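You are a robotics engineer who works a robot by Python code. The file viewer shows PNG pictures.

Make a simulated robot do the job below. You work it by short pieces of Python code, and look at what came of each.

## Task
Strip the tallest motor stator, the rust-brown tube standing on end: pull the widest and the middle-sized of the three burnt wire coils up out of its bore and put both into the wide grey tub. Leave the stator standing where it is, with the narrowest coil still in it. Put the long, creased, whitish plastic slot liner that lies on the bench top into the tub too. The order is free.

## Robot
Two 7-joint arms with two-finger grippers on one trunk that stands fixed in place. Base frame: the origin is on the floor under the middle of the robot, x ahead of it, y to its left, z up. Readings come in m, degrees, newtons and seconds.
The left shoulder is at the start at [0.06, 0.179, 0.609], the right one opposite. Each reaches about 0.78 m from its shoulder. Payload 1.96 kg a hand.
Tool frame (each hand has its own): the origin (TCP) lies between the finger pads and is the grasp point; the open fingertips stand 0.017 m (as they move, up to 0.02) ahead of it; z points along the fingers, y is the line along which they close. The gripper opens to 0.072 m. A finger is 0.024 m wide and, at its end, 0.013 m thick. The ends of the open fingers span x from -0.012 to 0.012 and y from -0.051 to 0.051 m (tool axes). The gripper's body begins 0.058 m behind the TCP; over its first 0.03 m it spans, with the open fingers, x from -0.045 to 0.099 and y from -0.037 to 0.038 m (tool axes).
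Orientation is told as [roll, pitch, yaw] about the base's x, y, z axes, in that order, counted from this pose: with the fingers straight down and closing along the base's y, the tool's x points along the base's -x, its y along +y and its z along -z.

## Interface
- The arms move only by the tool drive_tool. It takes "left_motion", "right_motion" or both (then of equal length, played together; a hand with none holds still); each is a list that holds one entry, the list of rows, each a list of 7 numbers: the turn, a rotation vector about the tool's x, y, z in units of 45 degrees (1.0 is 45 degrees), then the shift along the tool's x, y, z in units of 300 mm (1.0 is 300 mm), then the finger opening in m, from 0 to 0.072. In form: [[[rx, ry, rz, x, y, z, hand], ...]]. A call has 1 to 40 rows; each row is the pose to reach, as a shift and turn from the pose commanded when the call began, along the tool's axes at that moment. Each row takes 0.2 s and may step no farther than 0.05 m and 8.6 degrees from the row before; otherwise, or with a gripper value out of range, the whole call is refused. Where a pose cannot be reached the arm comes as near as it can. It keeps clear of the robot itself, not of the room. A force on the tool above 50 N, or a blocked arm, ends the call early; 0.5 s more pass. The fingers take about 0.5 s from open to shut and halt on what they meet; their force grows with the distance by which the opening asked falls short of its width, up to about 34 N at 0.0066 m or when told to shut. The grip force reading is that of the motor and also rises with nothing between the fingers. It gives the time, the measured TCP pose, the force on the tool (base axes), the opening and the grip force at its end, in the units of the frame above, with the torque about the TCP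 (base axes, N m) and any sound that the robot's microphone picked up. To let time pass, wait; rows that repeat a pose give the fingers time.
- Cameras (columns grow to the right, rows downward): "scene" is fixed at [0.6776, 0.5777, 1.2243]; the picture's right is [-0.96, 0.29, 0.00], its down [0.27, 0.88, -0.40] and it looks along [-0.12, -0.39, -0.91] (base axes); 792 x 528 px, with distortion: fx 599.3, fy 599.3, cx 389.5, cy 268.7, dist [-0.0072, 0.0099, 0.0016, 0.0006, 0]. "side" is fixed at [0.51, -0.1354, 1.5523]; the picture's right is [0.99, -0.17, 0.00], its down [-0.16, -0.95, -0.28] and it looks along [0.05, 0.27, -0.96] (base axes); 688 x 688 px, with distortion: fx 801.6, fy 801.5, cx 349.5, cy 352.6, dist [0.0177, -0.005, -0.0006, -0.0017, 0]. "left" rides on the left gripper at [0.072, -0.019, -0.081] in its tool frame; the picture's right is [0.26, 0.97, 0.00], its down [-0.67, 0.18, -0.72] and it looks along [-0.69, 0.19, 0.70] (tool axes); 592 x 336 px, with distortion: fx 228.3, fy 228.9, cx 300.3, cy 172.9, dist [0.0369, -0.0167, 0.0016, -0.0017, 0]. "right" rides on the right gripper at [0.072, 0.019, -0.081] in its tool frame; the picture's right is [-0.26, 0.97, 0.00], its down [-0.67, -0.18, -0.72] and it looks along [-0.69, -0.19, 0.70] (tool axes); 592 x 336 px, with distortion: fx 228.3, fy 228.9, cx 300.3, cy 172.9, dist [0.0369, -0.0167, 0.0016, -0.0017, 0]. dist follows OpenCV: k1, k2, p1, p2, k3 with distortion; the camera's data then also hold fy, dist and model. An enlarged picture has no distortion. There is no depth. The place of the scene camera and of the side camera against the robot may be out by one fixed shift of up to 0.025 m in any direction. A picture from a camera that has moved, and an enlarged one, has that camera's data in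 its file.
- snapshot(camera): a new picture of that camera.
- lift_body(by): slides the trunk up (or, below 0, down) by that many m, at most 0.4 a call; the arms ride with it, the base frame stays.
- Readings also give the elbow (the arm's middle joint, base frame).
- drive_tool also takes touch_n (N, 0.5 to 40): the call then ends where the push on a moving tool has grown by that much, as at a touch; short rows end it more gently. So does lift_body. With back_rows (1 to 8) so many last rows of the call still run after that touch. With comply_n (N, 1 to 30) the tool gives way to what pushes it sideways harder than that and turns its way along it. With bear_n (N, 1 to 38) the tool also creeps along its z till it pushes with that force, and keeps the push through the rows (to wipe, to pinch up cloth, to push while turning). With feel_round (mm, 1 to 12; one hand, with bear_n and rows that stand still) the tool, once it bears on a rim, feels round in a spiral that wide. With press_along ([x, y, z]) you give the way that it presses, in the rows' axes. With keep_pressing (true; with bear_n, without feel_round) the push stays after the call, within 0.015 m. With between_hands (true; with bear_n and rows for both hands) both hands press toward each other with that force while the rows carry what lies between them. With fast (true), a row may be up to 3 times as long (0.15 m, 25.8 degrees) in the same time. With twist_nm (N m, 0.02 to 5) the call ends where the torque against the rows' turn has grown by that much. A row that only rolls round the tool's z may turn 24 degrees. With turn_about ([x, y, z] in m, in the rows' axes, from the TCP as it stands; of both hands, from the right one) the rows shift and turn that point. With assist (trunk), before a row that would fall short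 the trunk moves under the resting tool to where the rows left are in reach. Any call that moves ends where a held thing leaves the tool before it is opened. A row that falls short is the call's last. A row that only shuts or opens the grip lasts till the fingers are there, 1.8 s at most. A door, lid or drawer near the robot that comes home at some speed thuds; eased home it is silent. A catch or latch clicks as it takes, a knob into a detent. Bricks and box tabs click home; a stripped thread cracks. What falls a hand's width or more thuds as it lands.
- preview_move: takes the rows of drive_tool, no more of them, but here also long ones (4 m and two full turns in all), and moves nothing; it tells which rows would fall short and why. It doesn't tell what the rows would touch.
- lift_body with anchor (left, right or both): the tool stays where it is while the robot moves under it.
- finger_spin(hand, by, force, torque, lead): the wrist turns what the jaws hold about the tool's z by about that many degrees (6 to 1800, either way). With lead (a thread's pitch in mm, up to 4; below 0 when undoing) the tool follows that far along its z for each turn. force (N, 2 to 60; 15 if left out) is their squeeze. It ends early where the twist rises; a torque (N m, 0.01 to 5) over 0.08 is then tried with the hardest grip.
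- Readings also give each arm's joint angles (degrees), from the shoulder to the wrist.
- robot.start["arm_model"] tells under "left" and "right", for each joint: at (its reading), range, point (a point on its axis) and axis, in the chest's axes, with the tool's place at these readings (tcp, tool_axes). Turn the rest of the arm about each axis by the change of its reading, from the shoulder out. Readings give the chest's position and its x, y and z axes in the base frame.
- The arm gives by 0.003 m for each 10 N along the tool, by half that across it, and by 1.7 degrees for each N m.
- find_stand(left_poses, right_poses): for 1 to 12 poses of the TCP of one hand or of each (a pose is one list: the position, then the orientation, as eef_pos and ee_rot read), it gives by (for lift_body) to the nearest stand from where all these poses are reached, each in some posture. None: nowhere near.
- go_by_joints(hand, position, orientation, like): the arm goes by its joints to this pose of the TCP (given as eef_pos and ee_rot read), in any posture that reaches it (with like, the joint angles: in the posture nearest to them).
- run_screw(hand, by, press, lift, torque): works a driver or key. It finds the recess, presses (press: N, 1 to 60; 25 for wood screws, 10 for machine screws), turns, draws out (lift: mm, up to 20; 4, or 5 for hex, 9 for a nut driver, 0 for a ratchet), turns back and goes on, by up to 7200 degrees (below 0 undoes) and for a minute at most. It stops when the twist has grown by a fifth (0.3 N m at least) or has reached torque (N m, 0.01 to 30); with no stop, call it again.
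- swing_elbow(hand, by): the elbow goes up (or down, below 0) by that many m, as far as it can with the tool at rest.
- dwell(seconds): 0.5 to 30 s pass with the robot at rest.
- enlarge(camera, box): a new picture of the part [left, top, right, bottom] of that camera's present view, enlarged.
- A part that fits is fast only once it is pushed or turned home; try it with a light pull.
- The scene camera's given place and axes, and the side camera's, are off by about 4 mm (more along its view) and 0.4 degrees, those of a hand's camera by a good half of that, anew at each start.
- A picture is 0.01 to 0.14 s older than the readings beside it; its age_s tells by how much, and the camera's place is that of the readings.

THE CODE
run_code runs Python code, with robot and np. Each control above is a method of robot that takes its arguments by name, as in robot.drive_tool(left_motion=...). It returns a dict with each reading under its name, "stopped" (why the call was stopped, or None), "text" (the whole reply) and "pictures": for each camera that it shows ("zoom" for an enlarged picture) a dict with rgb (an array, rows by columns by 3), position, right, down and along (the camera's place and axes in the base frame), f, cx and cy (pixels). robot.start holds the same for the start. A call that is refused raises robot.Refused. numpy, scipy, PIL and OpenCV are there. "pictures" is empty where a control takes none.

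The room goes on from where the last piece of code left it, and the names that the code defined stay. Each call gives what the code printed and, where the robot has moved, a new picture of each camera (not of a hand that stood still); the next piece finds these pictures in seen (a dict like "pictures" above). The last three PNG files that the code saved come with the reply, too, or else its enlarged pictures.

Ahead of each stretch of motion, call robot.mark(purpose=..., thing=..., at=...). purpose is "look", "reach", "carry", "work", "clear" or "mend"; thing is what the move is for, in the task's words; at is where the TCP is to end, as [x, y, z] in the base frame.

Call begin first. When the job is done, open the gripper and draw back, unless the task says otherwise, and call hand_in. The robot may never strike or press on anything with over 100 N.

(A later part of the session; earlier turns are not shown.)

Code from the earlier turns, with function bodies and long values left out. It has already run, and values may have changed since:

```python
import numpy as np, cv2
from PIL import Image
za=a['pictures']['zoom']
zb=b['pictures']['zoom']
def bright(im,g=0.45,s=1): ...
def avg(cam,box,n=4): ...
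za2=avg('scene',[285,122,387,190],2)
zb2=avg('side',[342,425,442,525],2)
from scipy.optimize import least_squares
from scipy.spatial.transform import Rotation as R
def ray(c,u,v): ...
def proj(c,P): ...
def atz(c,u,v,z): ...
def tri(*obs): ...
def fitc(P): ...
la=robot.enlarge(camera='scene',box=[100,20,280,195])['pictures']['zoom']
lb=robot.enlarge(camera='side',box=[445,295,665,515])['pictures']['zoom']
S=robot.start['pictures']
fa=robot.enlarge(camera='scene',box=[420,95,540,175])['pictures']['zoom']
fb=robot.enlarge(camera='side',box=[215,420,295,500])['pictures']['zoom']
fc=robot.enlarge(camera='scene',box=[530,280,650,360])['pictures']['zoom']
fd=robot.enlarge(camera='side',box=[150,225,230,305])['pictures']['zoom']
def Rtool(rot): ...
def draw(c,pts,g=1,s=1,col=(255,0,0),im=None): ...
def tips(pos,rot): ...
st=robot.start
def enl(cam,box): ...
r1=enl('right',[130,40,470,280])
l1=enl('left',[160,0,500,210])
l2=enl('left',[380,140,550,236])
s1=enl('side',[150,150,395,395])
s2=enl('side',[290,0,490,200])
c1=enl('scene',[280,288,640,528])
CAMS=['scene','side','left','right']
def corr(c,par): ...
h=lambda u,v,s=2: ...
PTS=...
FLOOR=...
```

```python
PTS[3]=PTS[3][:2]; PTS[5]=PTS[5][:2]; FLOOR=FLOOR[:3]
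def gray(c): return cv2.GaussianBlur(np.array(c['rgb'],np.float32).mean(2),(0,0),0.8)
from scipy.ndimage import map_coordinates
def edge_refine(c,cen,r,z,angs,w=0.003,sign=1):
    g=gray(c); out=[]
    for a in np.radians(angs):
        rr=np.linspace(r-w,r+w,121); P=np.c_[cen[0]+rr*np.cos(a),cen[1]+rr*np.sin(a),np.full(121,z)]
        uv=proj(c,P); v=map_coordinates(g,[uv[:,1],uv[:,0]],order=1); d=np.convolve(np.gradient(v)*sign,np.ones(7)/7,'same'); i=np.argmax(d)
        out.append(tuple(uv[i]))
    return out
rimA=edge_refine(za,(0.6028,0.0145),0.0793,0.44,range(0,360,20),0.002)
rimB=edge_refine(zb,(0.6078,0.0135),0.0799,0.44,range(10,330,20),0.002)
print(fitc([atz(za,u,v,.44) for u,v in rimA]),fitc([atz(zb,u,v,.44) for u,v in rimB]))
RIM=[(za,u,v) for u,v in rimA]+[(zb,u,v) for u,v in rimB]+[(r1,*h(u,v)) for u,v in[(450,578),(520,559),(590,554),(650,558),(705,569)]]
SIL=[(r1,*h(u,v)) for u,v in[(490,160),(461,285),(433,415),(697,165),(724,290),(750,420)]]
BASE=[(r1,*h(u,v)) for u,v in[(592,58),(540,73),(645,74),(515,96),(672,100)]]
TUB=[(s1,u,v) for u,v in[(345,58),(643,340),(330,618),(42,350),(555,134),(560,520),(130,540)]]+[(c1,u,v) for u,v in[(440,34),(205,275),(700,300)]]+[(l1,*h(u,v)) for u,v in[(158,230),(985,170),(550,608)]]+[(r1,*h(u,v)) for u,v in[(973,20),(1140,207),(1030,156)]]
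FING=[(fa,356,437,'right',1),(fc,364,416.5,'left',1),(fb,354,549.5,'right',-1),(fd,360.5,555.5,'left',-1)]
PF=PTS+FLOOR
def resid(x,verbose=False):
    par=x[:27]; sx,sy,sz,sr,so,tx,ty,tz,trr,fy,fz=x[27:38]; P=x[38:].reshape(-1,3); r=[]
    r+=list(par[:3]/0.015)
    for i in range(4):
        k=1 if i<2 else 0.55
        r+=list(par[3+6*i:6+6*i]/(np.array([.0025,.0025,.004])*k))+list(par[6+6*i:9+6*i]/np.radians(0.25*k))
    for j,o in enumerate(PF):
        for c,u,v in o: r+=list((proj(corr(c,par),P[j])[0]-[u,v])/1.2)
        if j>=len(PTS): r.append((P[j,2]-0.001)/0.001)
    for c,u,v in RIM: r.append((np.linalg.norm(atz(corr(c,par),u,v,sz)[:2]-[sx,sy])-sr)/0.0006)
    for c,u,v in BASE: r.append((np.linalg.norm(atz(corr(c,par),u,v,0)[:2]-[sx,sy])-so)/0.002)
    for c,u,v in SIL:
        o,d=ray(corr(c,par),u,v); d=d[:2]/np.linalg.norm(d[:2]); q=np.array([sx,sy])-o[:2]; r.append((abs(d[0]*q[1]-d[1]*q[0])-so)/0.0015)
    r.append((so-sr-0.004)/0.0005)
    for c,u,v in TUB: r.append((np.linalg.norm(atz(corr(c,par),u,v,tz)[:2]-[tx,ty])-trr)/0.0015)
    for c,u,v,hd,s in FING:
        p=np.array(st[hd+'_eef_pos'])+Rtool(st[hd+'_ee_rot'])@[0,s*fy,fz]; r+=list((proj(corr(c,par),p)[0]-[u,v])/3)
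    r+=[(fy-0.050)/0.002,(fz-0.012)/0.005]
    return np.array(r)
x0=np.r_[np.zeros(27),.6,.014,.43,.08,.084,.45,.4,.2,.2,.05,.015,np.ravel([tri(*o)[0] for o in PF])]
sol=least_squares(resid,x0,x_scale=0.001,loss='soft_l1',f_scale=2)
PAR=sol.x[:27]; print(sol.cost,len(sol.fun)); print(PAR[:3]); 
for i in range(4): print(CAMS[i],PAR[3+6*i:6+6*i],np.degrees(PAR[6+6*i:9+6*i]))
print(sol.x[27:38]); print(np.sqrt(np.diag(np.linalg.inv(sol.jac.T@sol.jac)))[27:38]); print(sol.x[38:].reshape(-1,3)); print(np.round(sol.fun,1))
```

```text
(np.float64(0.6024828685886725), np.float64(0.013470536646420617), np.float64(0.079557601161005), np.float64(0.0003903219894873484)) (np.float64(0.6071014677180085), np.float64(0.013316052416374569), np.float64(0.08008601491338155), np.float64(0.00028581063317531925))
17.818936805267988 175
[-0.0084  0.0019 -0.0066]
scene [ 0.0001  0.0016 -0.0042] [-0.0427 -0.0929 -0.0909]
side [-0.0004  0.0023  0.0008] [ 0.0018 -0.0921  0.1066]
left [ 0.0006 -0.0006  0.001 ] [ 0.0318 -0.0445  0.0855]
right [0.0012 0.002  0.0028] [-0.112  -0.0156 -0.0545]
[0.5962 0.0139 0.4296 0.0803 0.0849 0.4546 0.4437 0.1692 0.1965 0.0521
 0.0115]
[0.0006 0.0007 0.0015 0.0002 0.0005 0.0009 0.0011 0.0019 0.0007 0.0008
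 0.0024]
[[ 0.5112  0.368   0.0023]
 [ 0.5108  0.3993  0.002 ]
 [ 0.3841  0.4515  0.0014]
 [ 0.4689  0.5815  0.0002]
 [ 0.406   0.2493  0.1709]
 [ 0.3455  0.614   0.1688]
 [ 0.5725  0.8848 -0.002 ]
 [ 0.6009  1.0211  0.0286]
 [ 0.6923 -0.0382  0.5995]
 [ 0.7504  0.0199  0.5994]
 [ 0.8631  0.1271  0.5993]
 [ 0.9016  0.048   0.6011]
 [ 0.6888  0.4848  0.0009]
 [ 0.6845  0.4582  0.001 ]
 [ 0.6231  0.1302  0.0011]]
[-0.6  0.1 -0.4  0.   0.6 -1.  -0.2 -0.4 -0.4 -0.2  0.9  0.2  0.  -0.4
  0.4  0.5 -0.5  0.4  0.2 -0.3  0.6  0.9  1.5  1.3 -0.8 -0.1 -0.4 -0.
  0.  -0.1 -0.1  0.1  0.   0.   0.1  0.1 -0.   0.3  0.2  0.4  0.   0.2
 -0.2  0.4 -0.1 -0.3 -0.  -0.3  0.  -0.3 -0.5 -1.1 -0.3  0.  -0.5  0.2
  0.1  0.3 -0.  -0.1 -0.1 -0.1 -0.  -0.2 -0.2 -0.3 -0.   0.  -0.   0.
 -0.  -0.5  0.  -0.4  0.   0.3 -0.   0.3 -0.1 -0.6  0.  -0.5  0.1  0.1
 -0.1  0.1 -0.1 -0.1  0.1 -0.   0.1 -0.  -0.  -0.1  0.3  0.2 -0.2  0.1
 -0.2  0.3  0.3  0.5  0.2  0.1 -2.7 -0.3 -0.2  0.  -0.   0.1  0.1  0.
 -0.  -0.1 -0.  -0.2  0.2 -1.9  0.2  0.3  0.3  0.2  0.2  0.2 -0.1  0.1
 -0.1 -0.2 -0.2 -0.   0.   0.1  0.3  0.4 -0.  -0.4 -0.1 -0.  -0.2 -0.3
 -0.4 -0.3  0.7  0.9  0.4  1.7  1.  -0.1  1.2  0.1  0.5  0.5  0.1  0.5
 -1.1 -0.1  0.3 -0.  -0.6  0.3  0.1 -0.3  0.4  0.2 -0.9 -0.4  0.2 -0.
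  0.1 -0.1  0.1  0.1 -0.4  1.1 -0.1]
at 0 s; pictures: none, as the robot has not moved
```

```python
C=lambda c:corr(c,PAR)
SC=sol.x[27:29].copy(); SZ=sol.x[29]; TC=sol.x[32:34].copy()
def pol(p): q=p[:2]-SC; return np.array([np.linalg.norm(q),np.degrees(np.arctan2(q[1],q[0]))%360,p[2]])
for z in [0.32,0.33,0.34,0.35,0.36]:
    print(z,[round(pol(atz(C(zb),u,v,z))[0],4) for u,v in[(345,126),(568,310),(160,190)]],[round(pol(atz(C(za2),*h(u,v,1.5),z))[0],4) for u,v in[(215,385),(300,320),(130,490)]])
# wires: match curve in scene with curve in side
def curve_match(cA,A,cB,B):
    from scipy.interpolate import splprep,splev
    tck,_=splprep(np.array(B,float).T,s=0,k=min(3,len(B)-1)); Bd=np.array(splev(np.linspace(0,1,300),tck)).T
    for a in A:
        res=[tri((cA,*h(*a,1.5)),(cB,*h(*b,1.5))) for b in Bd]; e=np.array([r[1][0] for r in res])
        ok=[i for i in range(1,299) if e[i]<=e[i-1] and e[i]<=e[i+1] and e[i]<0.0005]
        print(a,[pol(res[i][0]) for i in ok])
print('outer'); curve_match(C(za2),[(450,176),(570,160),(680,168),(760,189)],C(zb2),[(350,848),(420,880),(480,897),(560,906),(640,903),(720,890),(755,880)])
print('b1'); curve_match(C(za2),[(480,228),(570,216),(680,228),(780,262),(870,330),(930,420),(955,520)],C(zb2),[(300,185),(235,270),(195,370),(195,500),(230,620),(290,715),(370,780),(460,822),(560,838),(660,830),(720,812)])
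print('b2'); curve_match(C(za2),[(490,244),(570,235),(680,250),(780,287),(850,345),(905,430),(922,520)],C(zb2),[(315,205),(262,290),(228,400),(228,520),(262,630),(330,720),(400,770),(480,803),(570,815),(660,808),(720,795)])
print('liner')
for n,p,q in [('far1',(428,29),(314,638)),('far2',(448,30),(288,637)),('far2b',(460,60),(276,636)),('near a',(296,463),(401,56)),('near b',(318,464),(377,51)),('near bot',(335,487),(365,66)),('near bot2',(311,486),(390,70))]:
    P,e=tri((C(la),*p),(C(lb),*q)); print(n,P,np.array(e))
print('corner',atz(C(lb),3,541,.598),atz(C(la),673,110,.598),atz(C(lb),350,0,.598),atz(C(lb),240,688,.598))
```

```text
0.32 [np.float64(0.0809), np.float64(0.0797), np.float64(0.0785)] [np.float64(0.082), np.float64(0.0822), np.float64(0.0816)]
0.33 [np.float64(0.0789), np.float64(0.0781), np.float64(0.0772)] [np.float64(0.0763), np.float64(0.0757), np.float64(0.0774)]
0.34 [np.float64(0.0768), np.float64(0.0766), np.float64(0.076)] [np.float64(0.0709), np.float64(0.0693), np.float64(0.0735)]
0.35 [np.float64(0.0748), np.float64(0.0751), np.float64(0.0747)] [np.float64(0.0658), np.float64(0.0632), np.float64(0.07)]
0.36 [np.float64(0.0728), np.float64(0.0736), np.float64(0.0735)] [np.float64(0.061), np.float64(0.0572), np.float64(0.0672)]
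outer
(450, 176) [array([  0.0643, 272.6152,   0.3639])]
(570, 160) [array([  0.0639, 256.3083,   0.3636])]
(680, 168) [array([  0.0642, 241.4384,   0.3629])]
(760, 189) []
b1
(480, 228) [array([  0.0545, 271.0541,   0.3631])]
(570, 216) [array([  0.0544, 256.5846,   0.3627])]
(680, 228) [array([  0.0546, 239.0441,   0.3616])]
(780, 262) [array([  0.0547, 221.8685,   0.3616])]
(870, 330) [array([  0.0493, 144.102 ,   0.4341]), array([  0.0546, 202.7131,   0.3613])]
(930, 420) [array([  0.0537, 155.616 ,   0.3994]), array([  0.0542, 181.5312,   0.3638])]
(955, 520) [array([  0.0551, 164.2936,   0.3616])]
b2
(490, 244) [array([  0.0514, 270.2848,   0.3629])]
(570, 235) [array([  0.0512, 256.5752,   0.3624])]
(680, 250) [array([  0.0512, 237.999 ,   0.361 ])]
(780, 287) [array([  0.0513, 219.3816,   0.3611])]
(850, 345) [array([  0.046 , 144.2232,   0.4289]), array([  0.0511, 203.2135,   0.3602])]
(905, 430) [array([  0.0492, 160.7463,   0.3895]), array([  0.0501, 180.1892,   0.3648])]
(922, 520) [array([  0.05  , 167.2553,   0.3578])]
liner
far1 [ 0.7351 -0.0813  0.6171] [0.0005 0.0005]
far2 [ 0.7264 -0.0793  0.6159] [0.0003 0.0003]
far2b [ 0.7258 -0.0772  0.5999] [0.0004 0.0004]
near a [0.8229 0.1314 0.6171] [0.0002 0.0002]
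near b [0.8143 0.1348 0.6176] [0.0004 0.0004]
near bot [0.8137 0.1347 0.6   ] [0.0001 0.0001]
near bot2 [0.823  0.1313 0.6   ] [0.0001 0.0001]
corner [ 0.6336 -0.0249  0.598 ] [ 0.6385 -0.0216  0.598 ] [0.8152 0.1634 0.598 ] [ 0.709  -0.0934  0.598 ]
at 0 s; pictures: none, as the robot has not moved
```

```python
def atr(c,u,v,r):
    o,d=ray(c,u,v); q=o[:2]-SC; a=d[:2]@d[:2]; b=2*q@d[:2]; cc=q@q-r*r; D=b*b-4*a*cc
    if D<0: return np.full(3,np.nan)
    return o+d*(-b+np.sqrt(D))/2/a
for n,p in [('wide inner',(560,290)),('wide inner2',(560,266)),('mid bright',(650,348)),('mid bright2',(720,372)),('mid grey',(650,318)),('mid outer',(650,290)),('narrow',(790,440)),('narrow2',(770,405)),('midleg',(630,560)),('tooth',(570,430))]:
    print(n,[pol(atr(C(za2),*h(*p,1.5),r)) for r in (0.041,0.046,0.053,0.064)])
for n,p,z in [('wide inner',(255,480),.358),('wide inner',(560,775),.358),('wide outer',(122,450),.363),('wide outer',(200,715),.363),('wide outer',(560,922),.355),('mid inner',(272,420),.345),('mid inner',(290,590),.345),('mid outer',(170,330),.345),('endA',(280,122),.35),('endB',(758,882),.35),('tooth',(545,218),.323),('slot out',(595,50),.323),('slot out',(1003,530),.323)]:
    print(n,pol(atz(C(zb2),*h(*p,1.5),z)))
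g1=enl('scene',[390,0,630,170]); g2=enl('side',[90,155,230,295]); g3=enl('scene',[510,200,730,350])
g1['cam']=g3['cam']='scene'; g2['cam']='side'
Image.fromarray(bright(g1['rgb'],0.6,2)).save('a.png')
Image.fromarray(bright(g2['rgb'],0.6,2)).save('b.png')
Image.fromarray(bright(g3['rgb'],0.6,2)).save('c.png')
```

```text
wide inner [array([  0.041 , 259.0611,   0.363 ]), array([  0.046 , 259.4205,   0.356 ]), array([  0.053 , 259.8096,   0.3462]), array([  0.064 , 260.2489,   0.3308])]
wide inner2 [array([  0.041 , 258.331 ,   0.3689]), array([  0.046 , 258.7647,   0.362 ]), array([  0.053 , 259.2342,   0.3523]), array([  0.064 , 259.7643,   0.337 ])]
mid bright [array([  0.041 , 241.634 ,   0.3489]), array([  0.046 , 243.8362,   0.3414]), array([  0.053 , 246.1918,   0.331 ]), array([  0.064 , 248.8216,   0.3149])]
mid bright2 [array([  0.041 , 225.8193,   0.3481]), array([  0.046 , 229.993 ,   0.3396]), array([  0.053 , 234.3217,   0.3282]), array([  0.064 , 239.0276,   0.3109])]
mid grey [array([  0.041 , 240.7749,   0.3569]), array([  0.046 , 243.0742,   0.3494]), array([  0.053 , 245.5309,   0.3391]), array([  0.064 , 248.2709,   0.323 ])]
mid outer [array([  0.041 , 239.9796,   0.3642]), array([  0.046 , 242.3696,   0.3567]), array([  0.053 , 244.9204,   0.3465]), array([  0.064 , 247.7626,   0.3305])]
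narrow [array([  0.041 , 207.711 ,   0.3414]), array([  0.046 , 215.0204,   0.3304]), array([  0.053 , 222.0214,   0.3168]), array([  0.064 , 229.2152,   0.2974])]
narrow2 [array([  0.041 , 212.9943,   0.3469]), array([  0.046 , 219.2388,   0.3369]), array([  0.053 , 225.4052,   0.3241]), array([  0.064 , 231.8679,   0.3054])]
midleg [array([  0.041 , 252.4264,   0.2897]), array([  0.046 , 253.4669,   0.2821]), array([  0.053 , 254.5905,   0.2713]), array([  0.064 , 255.8563,   0.2545])]
tooth [array([  0.041 , 261.3462,   0.3266]), array([  0.046 , 261.4734,   0.3193]), array([  0.053 , 261.6113,   0.3091]), array([  0.064 , 261.7669,   0.2931])]
wide inner [  0.0453 174.3098   0.358 ]
wide inner [  0.0452 257.3344   0.358 ]
wide outer [  0.0642 169.8409   0.363 ]
wide outer [  0.065  205.0236   0.363 ]
wide outer [  0.0654 258.0373   0.355 ]
mid inner [  0.043 160.569   0.345]
mid inner [  0.0436 193.6434   0.345 ]
mid outer [  0.0606 150.606    0.345 ]
endA [  0.0646 119.525    0.35  ]
endB [  0.0649 283.8928   0.35  ]
tooth [ 0.0403 81.6612  0.323 ]
slot out [ 0.0659 74.1872  0.323 ]
slot out [  0.0658 344.8446   0.323 ]
at 0 s; pictures: a.png, b.png, c.png
```

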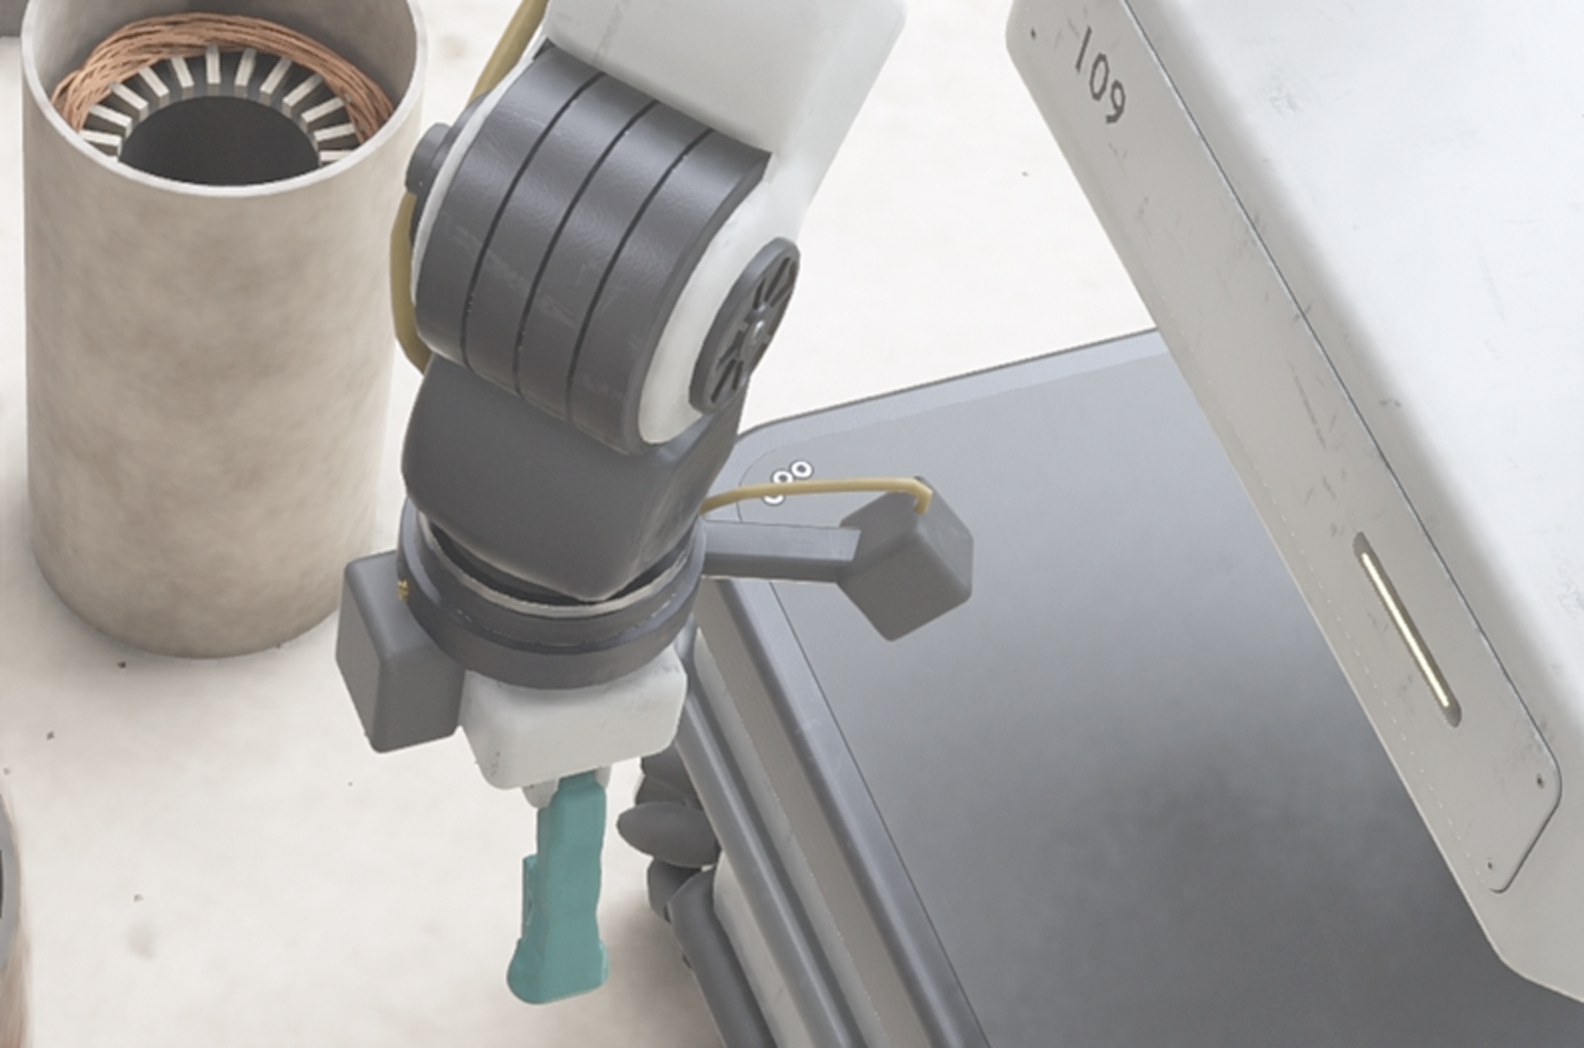

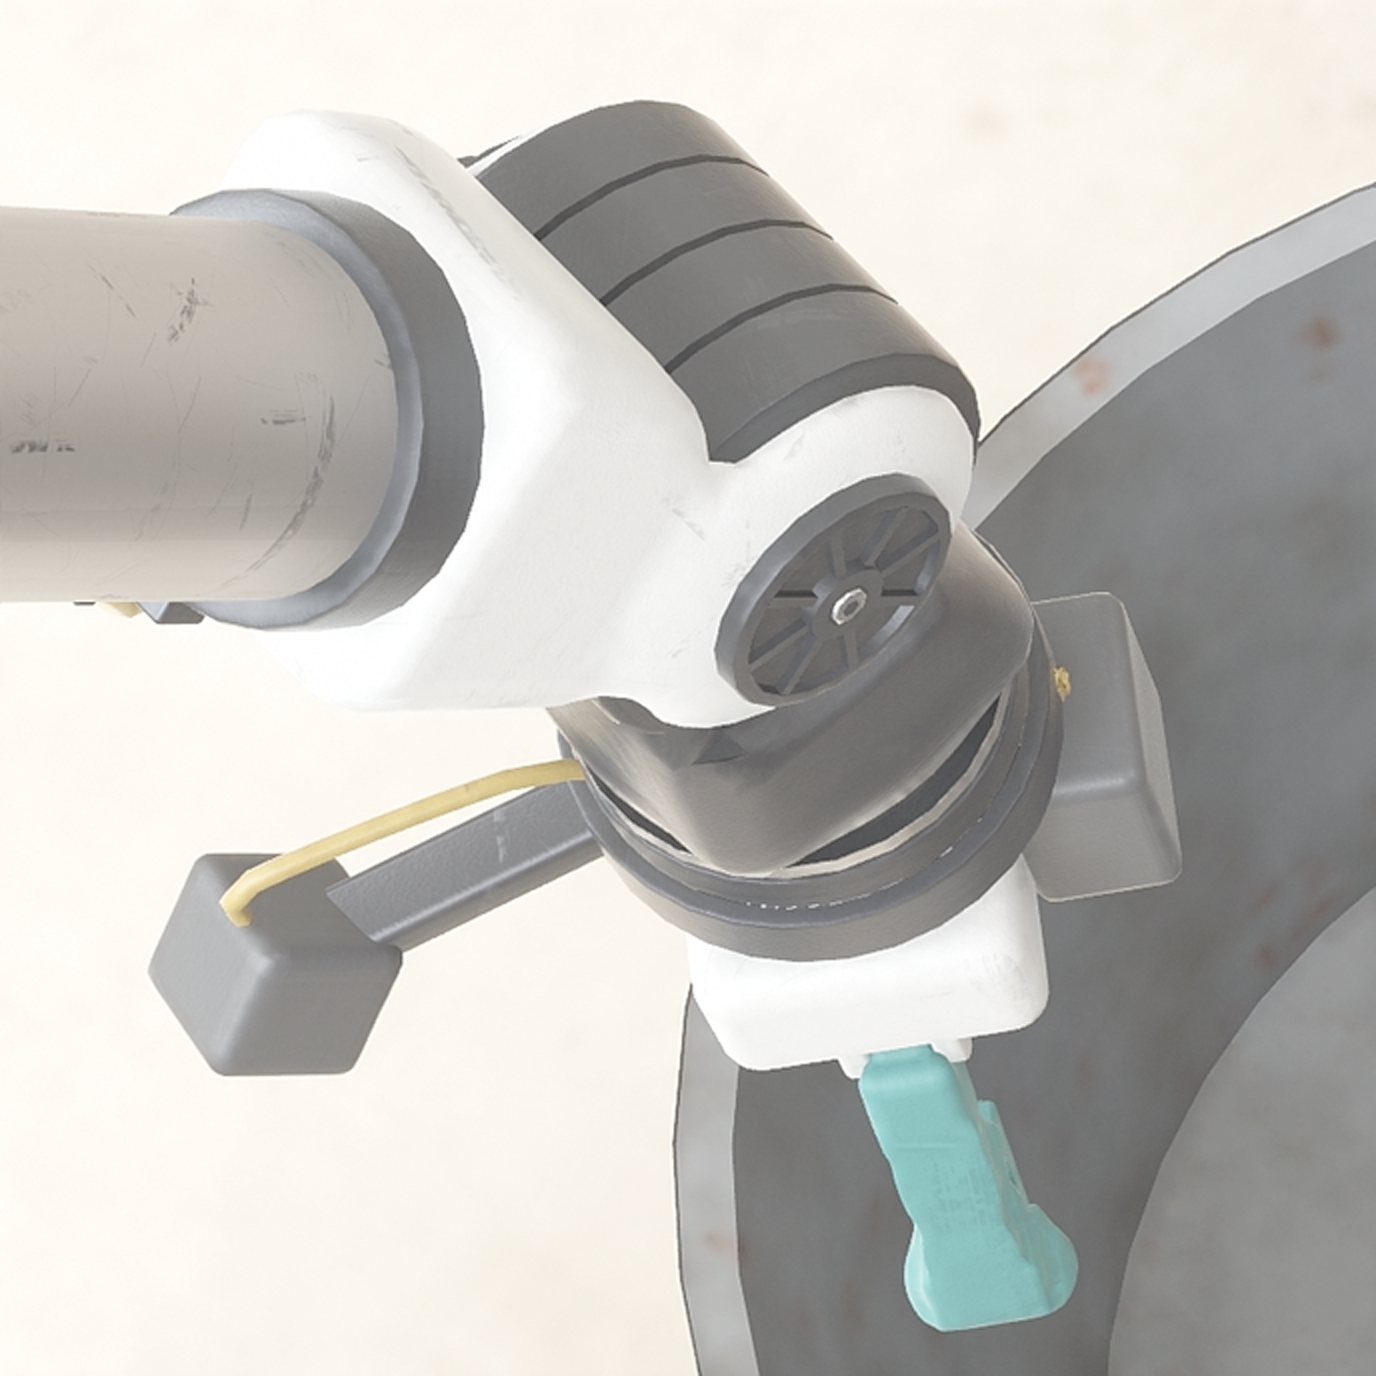

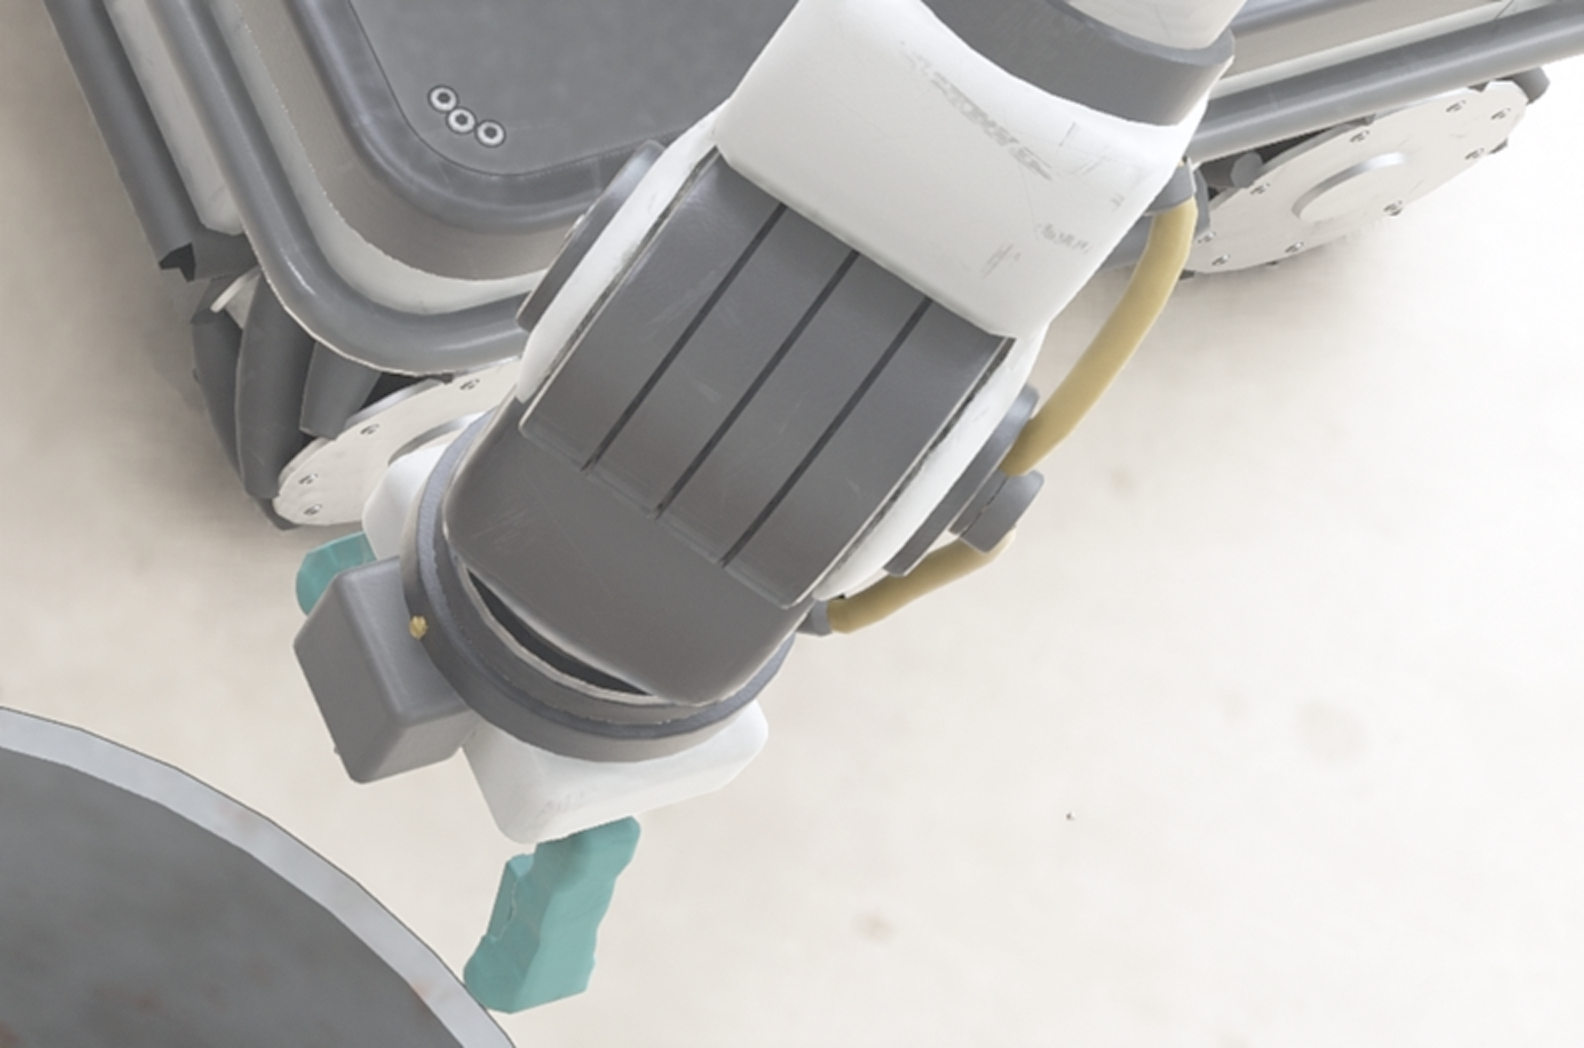

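```python
def tocam_tool(c,pos,rot,mirror=False):
    Rm=Rtool(rot); d=dict(c); M=np.diag([1,-1 if mirror else 1,1.])
    d['position']=M@Rm.T@(np.array(c['position'])-pos)
    for k in('right','down','along'): d[k]=M@Rm.T@c[k]
    return d
G1=tocam_tool(C(g1),st['right_eef_pos'],st['right_ee_rot'],True)
G2=tocam_tool(C(g2),st['left_eef_pos'],st['left_ee_rot'])
G3=tocam_tool(C(g3),st['left_eef_pos'],st['left_ee_rot'],True)
for n,a,b,c in [('screw',(403,590),(1061,682),(418,626)),('box bot',(378,752),(1182,880),(358,783)),('box top',(385,655),(1143,782),(390,712)),('box top2',(347,560),(1115,592),(338,572)),('white bot -x',(500,790),(1048,1020),(518,843)),('white bot +x',(672,745),(735,1072),(740,775)),('tip -x',(535,1003),(1055,1312),(513,1012)),('tip +x',(600,987),(945,1330),(588,992)),('knuckle',(582,790),(905,1065),(603,835))]:
    p,e=tri((G1,*h(*a)),(G2,*h(*b)),(G3,*h(*c))); print(n,p,np.array(e))
for n,a,b in [('cam bottom',(892,640),(352,1072)),('cam rb',(972,595),(220,1075)),('cable',(921,508),(240,920)),('cam lb',(838,583),(403,955))]:
    p,e=tri((G1,*h(*a)),(G2,*h(*b))); print(n,p,np.array(e))
import itertools
def boxv(lo,hi): return np.array(list(itertools.product(*zip(lo,hi))))
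CM=np.array([[0.26,0.97,0],[-0.67,0.18,-0.72],[-0.69,0.19,0.70]]).T
camv=boxv([-.012,-.012,-.026],[.012,.012,-.002])@CM.T+[0.072,-0.019,-0.081]
print(camv)
parts={'white':boxv([-.027,-.037,-.085],[.027,.037,-.06]),'box':boxv([-.046,-.016,-.088],[-.027,.016,-.06]),'cam':camv}
def wire(c,im,V,s,col=(255,0,0)):
    uv=(proj(c,V)+.5)*s-.5
    for i in range(8):
        for j in (1,2,4):
            if not i&j: cv2.line(im,tuple(np.round(uv[i]).astype(int)),tuple(np.round(uv[i|j]).astype(int)),col,1)
ims=[]
for c in (G1,G2):
    im=bright(c['rgb'],.6,2).copy()
    for V in parts.values(): wire(c,im,V,2)
    ims.append(im)
Image.fromarray(ims[0][400:1040,300:1020]).save('a.png'); Image.fromarray(ims[1][550:,100:1250]).save('b.png')
```

```text
screw [-0.035   0.0006 -0.0925] [0.0006 0.0006 0.0006]
box bot [-0.0438 -0.0154 -0.0566] [0.0007 0.0008 0.0005]
box top [-0.0438 -0.0124 -0.0868] [0.0016 0.0019 0.0012]
box top2 [-0.0435  0.0154 -0.0891] [0.0007 0.0007 0.0005]
white bot -x [-0.0218 -0.0361 -0.0605] [0.0009 0.0008 0.0006]
white bot +x [ 0.0231 -0.0355 -0.0596] [0.0007 0.0009 0.0006]
tip -x [-0.0087 -0.0523  0.01  ] [0.0005 0.0005 0.0005]
tip +x [ 0.0081 -0.0525  0.0103] [0.0003 0.0003 0.0001]
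knuckle [-0.0002 -0.036  -0.0509] [0.0013 0.0004 0.0017]
cam bottom [ 0.0729 -0.0366 -0.0809] [0.0002 0.0002]
cam rb [ 0.0877 -0.0406 -0.0958] [0.0003 0.0003]
cable [ 0.0797 -0.0234 -0.1082] [0.0006 0.0006]
cam lb [ 0.0619 -0.025  -0.0914] [0. 0.]
[[ 0.0949 -0.0377 -0.0906]
 [ 0.0783 -0.0332 -0.0738]
 [ 0.0788 -0.0334 -0.1078]
 [ 0.0622 -0.0289 -0.091 ]
 [ 0.1011 -0.0145 -0.0906]
 [ 0.0845 -0.0099 -0.0738]
 [ 0.085  -0.0101 -0.1078]
 [ 0.0685 -0.0056 -0.091 ]]
at 0 s; pictures: a.png, b.png
```

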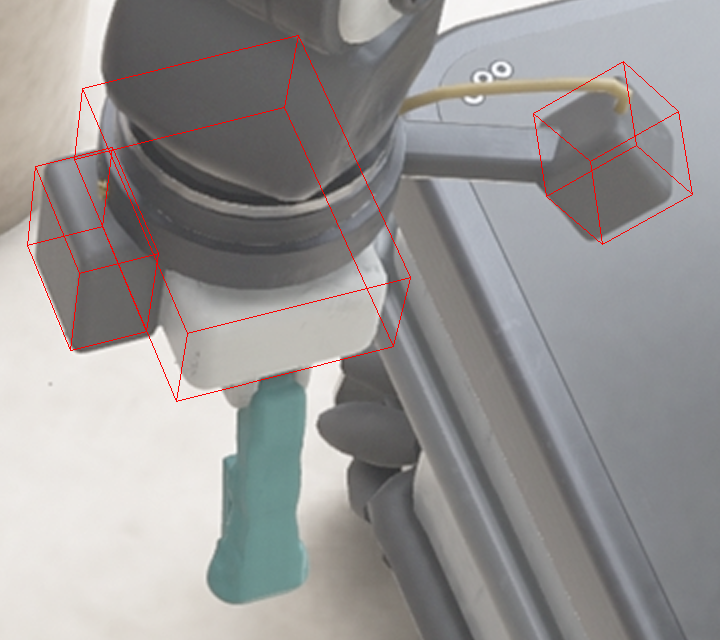

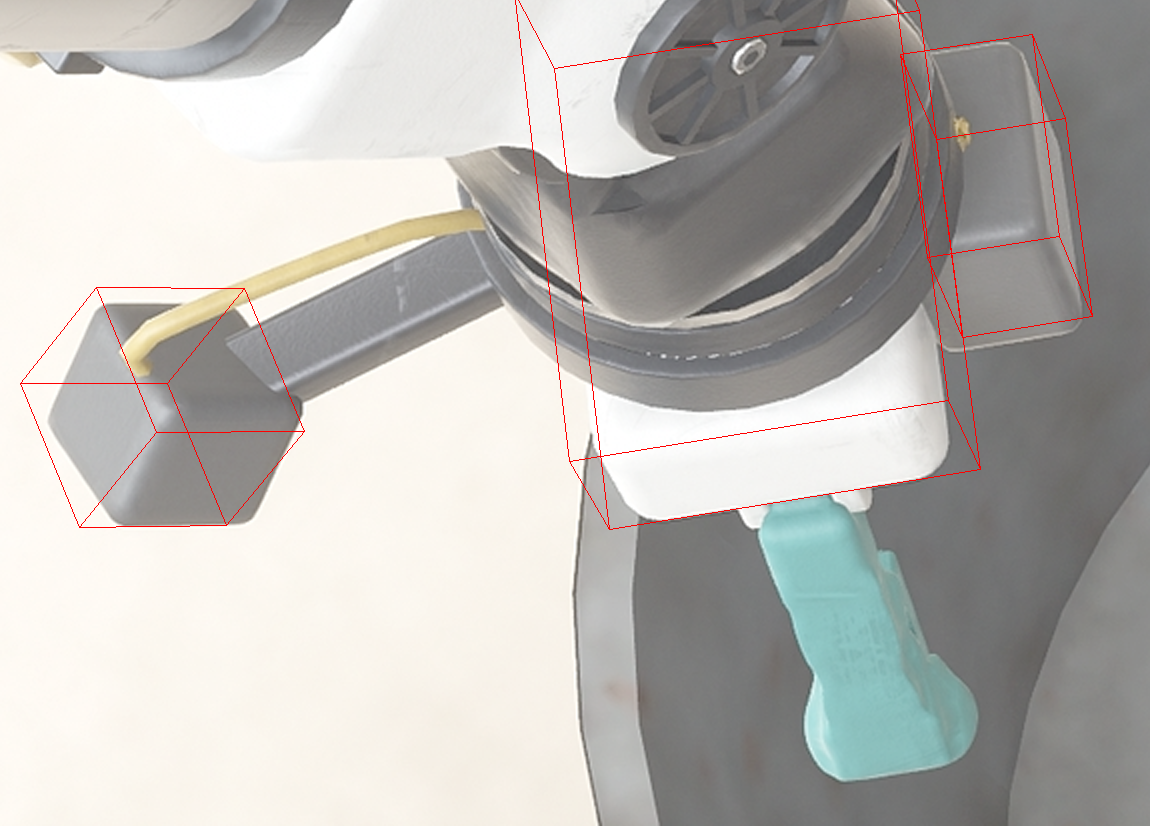

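```python
AM=robot.start['arm_model']
CH0=np.array(st['chest position']); CA=np.array(st['chest axes']).T
def fk(hand,q,chz=None,full=False):
    m=AM[hand]; Rm=np.eye(3); t=np.zeros(3); pts=[];axs=[]
    for i in range(7):
        a=np.array(m['axis'][i]); a=a/np.linalg.norm(a); p=np.array(m['point'][i]); pts.append(Rm@p+t); axs.append(Rm@a)
        th=np.radians(q[i]-m['at'][i]); K=np.array([[0,-a[2],a[1]],[a[2],0,-a[0]],[-a[1],a[0],0]]); Ri=np.eye(3)+np.sin(th)*K+(1-np.cos(th))*K@K
        t=t+Rm@(p-Ri@p); Rm=Rm@Ri
    ch=CH0.copy()
    if chz is not None: ch[2]=chz
    P=ch+CA@(Rm@m['tcp']+t); Ro=CA@Rm@np.array(m['tool_axes']).T
    if full: return P,Ro,[ch+CA@p for p in pts],[CA@a for a in axs]
    return P,Ro
def ik(hand,P,Ro,q0,chz,marg=3,w=1e-5):
    rg=np.array(AM[hand]['range']); lo,hi=rg[:,0]+marg,rg[:,1]-marg; q0=np.clip(q0,lo+.01,hi-.01)
    def f(q):
        p,r=fk(hand,q,chz); return np.r_[p-P,0.2*R.from_matrix(r@Ro.T).as_rotvec(),w*(q-q0)]
    s=least_squares(f,q0,bounds=(lo,hi),max_nfev=60); return s.x,np.linalg.norm(s.fun[:6])
def surf(V,n=9):
    o=V[0];a=V[4]-o;b=V[2]-o;c=V[1]-o; g=np.linspace(0,1,n)
    return np.array([o+i*a+j*b+k*c for i in g for j in g for k in g if i in(0,1) or j in(0,1) or k in(0,1)])
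ring=np.array([[.037*np.cos(a),.037*np.sin(a),z] for a in np.linspace(0,6.28,36) for z in(-.083,-.09,-.1,-.12,-.14,-.16)])
HP={'white':surf(boxv([-.0245,-.0375,-.085],[.0245,.0375,-.059])),'box':surf(boxv([-.045,-.017,-.089],[-.024,.017,-.057])),'cam':surf(camv),'ring':ring,'brk':surf(boxv([.03,-.025,-.095],[.065,-.005,-.086]))}
def tube_clear(Pw):
    r=np.linalg.norm(Pw[:,:2]-SC,axis=1); dr=np.maximum(0.0803-r,r-0.0849); dz=Pw[:,2]-SZ
    return np.where((dr>0)&(dz>0),np.hypot(dr,dz),np.maximum(dr,dz)).min()
def clear(hand,P,Ro):
    M=np.array([1,1 if hand=='left' else -1,1]); return {k:round(1000*tube_clear((v*M)@Ro.T+P),1) for k,v in HP.items()}
def coilpose(phi,roll,pitch,flip,zc,rc=0.054,ahead=0.012):
    # contact point (ahead of the TCP) on the arch; roll>0: top toward the axis; pitch>0: top toward phi-90
    a=np.radians(phi); out=np.array([np.cos(a),np.sin(a),0]); z=np.array([0,0,-1.]); y=-out; x=np.cross(y,z)
    Ro=np.stack([x,y,z],1); Ro=R.from_rotvec(-y*np.radians(pitch)).as_matrix()@Ro@R.from_euler('x',roll,degrees=True).as_matrix()
    if flip: Ro=Ro@np.diag([-1,-1,1.])
    return np.r_[SC,zc]+rc*out-ahead*Ro[:,2],Ro
for flip in (0,1):
  for pitch in (0,5,10,15):
    for roll in (10,13,16):
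        P,Ro=coilpose(201.7,roll,pitch,flip,0.344)
        e=min(ik('left',P,Ro,np.array([-15,80,0,60,0,50,60 if not flip else -120.]),c,marg=1)[1] for c in(0.70,0.74))
        print(flip,pitch,roll,P,Ro[:,2],{k:float(v) for k,v in clear('left',P,Ro).items()},round(e,4))
```

```text
0 0 10 [ 0.5479 -0.0053  0.3558] [-0.1613 -0.0642 -0.9848] {'white': -2.0, 'box': 6.3, 'cam': 9.1, 'ring': 15.7, 'brk': 12.1} 0.0116
0 0 13 [ 0.5485 -0.0051  0.3557] [-0.209  -0.0832 -0.9744] {'white': 1.8, 'box': 9.2, 'cam': 7.2, 'ring': 19.2, 'brk': 12.4} 0.0191
0 0 16 [ 0.5491 -0.0049  0.3555] [-0.2561 -0.1019 -0.9613] {'white': 5.7, 'box': 12.0, 'cam': 5.3, 'ring': 23.2, 'brk': 12.7} 0.0267
0 5 10 [ 0.5475 -0.0044  0.3558] [-0.1296 -0.144  -0.9811] {'white': -2.2, 'box': 10.0, 'cam': 9.1, 'ring': 12.8, 'brk': 5.7} 0.0022
0 5 13 [ 0.5481 -0.0041  0.3556] [-0.1776 -0.1621 -0.9707] {'white': -0.5, 'box': 13.1, 'cam': 7.0, 'ring': 16.2, 'brk': 5.0} 0.01
0 5 16 [ 0.5487 -0.0039  0.3555] [-0.2251 -0.1798 -0.9576] {'white': 3.2, 'box': 16.1, 'cam': 5.0, 'ring': 19.8, 'brk': 4.0} 0.0179
0 10 10 [ 0.5472 -0.0034  0.3556] [-0.0981 -0.2231 -0.9698] {'white': -2.3, 'box': 13.4, 'cam': 10.5, 'ring': 7.4, 'brk': 0.5} 0.0
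0 10 13 [ 0.5477 -0.0032  0.3555] [-0.1464 -0.2404 -0.9596] {'white': -2.2, 'box': 16.6, 'cam': 8.0, 'ring': 10.5, 'brk': -0.2} 0.0016
0 10 16 [ 0.5483 -0.003   0.3554] [-0.1944 -0.257  -0.9467] {'white': 0.3, 'box': 19.8, 'cam': 5.7, 'ring': 13.9, 'brk': -2.0} 0.0098
0 15 10 [ 0.5468 -0.0025  0.3554] [-0.0671 -0.301  -0.9513] {'white': -2.2, 'box': 16.4, 'cam': 16.7, 'ring': 1.1, 'brk': -2.2} 0.0
0 15 13 [ 0.5474 -0.0023  0.3553] [-0.1158 -0.3175 -0.9412] {'white': -2.3, 'box': 19.8, 'cam': 14.4, 'ring': 3.9, 'brk': -2.2} 0.0
0 15 16 [ 0.5479 -0.0021  0.3551] [-0.1641 -0.3331 -0.9285] {'white': -2.2, 'box': 23.2, 'cam': 12.3, 'ring': 7.4, 'brk': -2.2} 0.0024
1 0 10 [ 0.5479 -0.0053  0.3558] [-0.1613 -0.0642 -0.9848] {'white': -2.0, 'box': 6.3, 'cam': -2.3, 'ring': 15.7, 'brk': 12.7} 0.0796
1 0 13 [ 0.5485 -0.0051  0.3557] [-0.209  -0.0832 -0.9744] {'white': 1.8, 'box': 9.2, 'cam': -2.3, 'ring': 19.2, 'brk': 13.2} 0.0872
1 0 16 [ 0.5491 -0.0049  0.3555] [-0.2561 -0.1019 -0.9613] {'white': 5.7, 'box': 12.0, 'cam': -2.2, 'ring': 23.2, 'brk': 13.7} 0.0949
1 5 10 [ 0.5475 -0.0044  0.3558] [-0.1296 -0.144  -0.9811] {'white': -2.2, 'box': 2.5, 'cam': 3.3, 'ring': 12.8, 'brk': 21.7} 0.0771
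1 5 13 [ 0.5481 -0.0041  0.3556] [-0.1776 -0.1621 -0.9707] {'white': -0.5, 'box': 5.2, 'cam': 2.2, 'ring': 16.2, 'brk': 22.5} 0.0851
1 5 16 [ 0.5487 -0.0039  0.3555] [-0.2251 -0.1798 -0.9576] {'white': 3.2, 'box': 7.9, 'cam': 1.2, 'ring': 19.8, 'brk': 23.1} 0.0929
1 10 10 [ 0.5472 -0.0034  0.3556] [-0.0981 -0.2231 -0.9698] {'white': -2.3, 'box': -1.3, 'cam': 11.9, 'ring': 7.3, 'brk': 30.5} 0.0751
1 10 13 [ 0.5477 -0.0032  0.3555] [-0.1464 -0.2404 -0.9596] {'white': -2.2, 'box': 1.3, 'cam': 11.4, 'ring': 10.6, 'brk': 31.6} 0.0836
1 10 16 [ 0.5483 -0.003   0.3554] [-0.1944 -0.257  -0.9467] {'white': 0.3, 'box': 3.9, 'cam': 10.9, 'ring': 14.0, 'brk': 32.4} 0.0919
1 15 10 [ 0.5468 -0.0025  0.3554] [-0.0671 -0.301  -0.9513] {'white': -2.2, 'box': -2.3, 'cam': 20.9, 'ring': 0.7, 'brk': 38.6} 0.0732
1 15 13 [ 0.5474 -0.0023  0.3553] [-0.1158 -0.3175 -0.9412] {'white': -2.3, 'box': -2.1, 'cam': 20.9, 'ring': 4.0, 'brk': 40.2} 0.0821
1 15 16 [ 0.5479 -0.0021  0.3551] [-0.1641 -0.3331 -0.9285] {'white': -2.2, 'box': -1.2, 'cam': 20.6, 'ring': 7.5, 'brk': 41.3} 0.0909
at 0 s; pictures: none, as the robot has not moved
```

```python
import time
def rpy(Ro): return R.from_matrix(Ro@np.diag([-1,1,-1.])).as_euler('xyz',degrees=True)
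def margin(hand,q): rg=np.array(AM[hand]['range']); return np.minimum(q-rg[:,0],rg[:,1]-q).min()
P,Ro=coilpose(201.7,14,0,0,0.344); print(P,rpy(Ro))
rng=np.random.default_rng(0); t0=time.time()
for chz in (0.5,0.6,0.7):
    for q0 in ([-15,60,0,50,160,-80,-120],[-15,60,0,50,-160,-80,-120],[10,70,40,50,140,-80,-120],[10,70,-40,50,140,-80,-120],[10,70,-40,50,-140,-80,-120],[10,70,40,50,-140,-80,-120],[10,85,-80,50,100,-80,-120],[10,85,-80,50,-100,-80,-120]):
        q,e=ik('left',P,Ro,np.array(q0,float),chz)
        if e<0.002: print(chz,np.round(q),round(e,4),fk('left',q,chz,True)[2][3],round(margin('left',q)))
print(time.time()-t0)
print(robot.find_stand(left_poses=[list(P)+list(rpy(Ro))])['text'])
LA=np.array([0.7305,-0.0792]); LB=np.array([0.8184,0.1330]); LU=np.r_[(LB-LA)/np.linalg.norm(LB-LA),0]; LN=np.array([LU[1],-LU[0],0]); print(LU,np.linalg.norm(LB-LA))
def linerpose(s,al,be,zc=0.614,yaw=0,flip=0):
    z=np.array([0,0,-1.]); y=LN; x=np.cross(y,z); Ro=np.stack([x,y,z],1)   # x along +LU
    Ro=R.from_euler('z',yaw,degrees=True).as_matrix()@Ro@R.from_euler('x',-be,degrees=True).as_matrix()@R.from_euler('y',al,degrees=True).as_matrix()
    if flip: Ro=Ro@np.diag([-1,-1,1.])
    return np.r_[LA,zc]+s*LU-0.007*Ro[:,2],Ro
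for s in (0.025,0.04):
  for al,be in [(40,20),(45,20),(50,15),(55,15),(60,12),(60,15),(50,20)]:
    P,Ro=linerpose(s,al,be); W=P-0.188*Ro[:,2]
    q,e=ik('right',P,Ro,np.array([-5,80,0,20,40,50,-60.]),W[2])
    print(s,al,be,Ro[:,2],Ro[:,0],W,round(np.linalg.norm(W[:2]-[0.06,-0.179]),4),np.round(q),round(e,4))
```

```text
[ 0.5487 -0.005   0.3556] [-14.    0.  -68.3]
0.5 [ -44.   81.  -81.   50.  -98. -102.  107.] 0.0 [0.2761 0.0165 0.5363] 13
0.6 [-43.  89. -74.  49. -97. -92. 107.] 0.0 [0.2811 0.0194 0.5934] 23
0.7 [-34. 101. -70.  32. -95. -83. 113.] 0.0 [0.2955 0.0574 0.6371] 30
0.7426493167877197
by: -0.1
[0.3827 0.9239 0.    ] 0.22968511053178872
0.025 40 20 [ 0.4881  0.4936 -0.7198] [0.0901 0.7919 0.604 ] [ 0.6449 -0.1524  0.7544] 0.5855 [-4. 79. -7. 21. 44. 52. 91.] 0.0
0.025 45 20 [ 0.494   0.5607 -0.6645] [0.0472 0.7458 0.6645] [ 0.6437 -0.1654  0.7436] 0.5839 [-3. 77. -5. 25. 51. 52. 84.] 0.0
0.025 50 15 [ 0.4469  0.6441 -0.6209] [0.0628 0.6697 0.7399] [ 0.6529 -0.1817  0.7351] 0.5929 [ 8. 82. 45. 22.  1. 52. 94.] 0.006
0.025 55 15 [ 0.4506  0.7    -0.554 ] [0.0236 0.611  0.7912] [ 0.6522 -0.1926  0.722 ] 0.5923 [11. 82. 52. 23.  1. 52. 90.] 0.0059
0.025 60 12 [ 0.4275  0.7603 -0.4891] [0.025  0.5308 0.8471] [ 0.6567 -0.2044  0.7094] 0.5973 [14. 83. 58. 26.  1. 52. 90.] 0.0107
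0.025 60 15 [ 0.451   0.7506 -0.483 ] [-0.0157  0.5477  0.8365] [ 0.6521 -0.2025  0.7082] 0.5926 [13. 83. 58. 25.  1. 52. 87.] 0.0066
0.025 50 20 [ 0.4963  0.6236 -0.604 ] [0.0039 0.6941 0.7198] [ 0.6433 -0.1777  0.7318] 0.5833 [ 0. 76.  1. 26. 51. 52. 80.] 0.0
0.04 40 20 [ 0.4881  0.4936 -0.7198] [0.0901 0.7919 0.604 ] [ 0.6506 -0.1385  0.7544] 0.592 [-3. 83.  6. 14. 29. 52. 96.] 0.0042
0.04 45 20 [ 0.494   0.5607 -0.6645] [0.0472 0.7458 0.6645] [ 0.6495 -0.1516  0.7436] 0.5901 [-1. 83. 17. 14. 24. 52. 92.] 0.0027
0.04 50 15 [ 0.4469  0.6441 -0.6209] [0.0628 0.6697 0.7399] [ 0.6587 -0.1678  0.7351] 0.5988 [ 5. 83. 45. 18.  2. 52. 95.] 0.0097
0.04 55 15 [ 0.4506  0.7    -0.554 ] [0.0236 0.611  0.7912] [ 0.6579 -0.1787  0.722 ] 0.5979 [ 8. 84. 51. 19.  1. 52. 91.] 0.0092
0.04 60 12 [ 0.4275  0.7603 -0.4891] [0.025  0.5308 0.8471] [ 0.6625 -0.1905  0.7094] 0.6026 [11. 84. 57. 22.  1. 52. 91.] 0.0135
0.04 60 15 [ 0.451   0.7506 -0.483 ] [-0.0157  0.5477  0.8365] [ 0.6579 -0.1886  0.7082] 0.5979 [10. 84. 57. 21.  1. 52. 88.] 0.0095
0.04 50 20 [ 0.4963  0.6236 -0.604 ] [0.0039 0.6941 0.7198] [ 0.649  -0.1638  0.7318] 0.5892 [ 2. 83. 30. 15. 17. 52. 89.] 0.002
at 0 s; pictures: scene, side
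```

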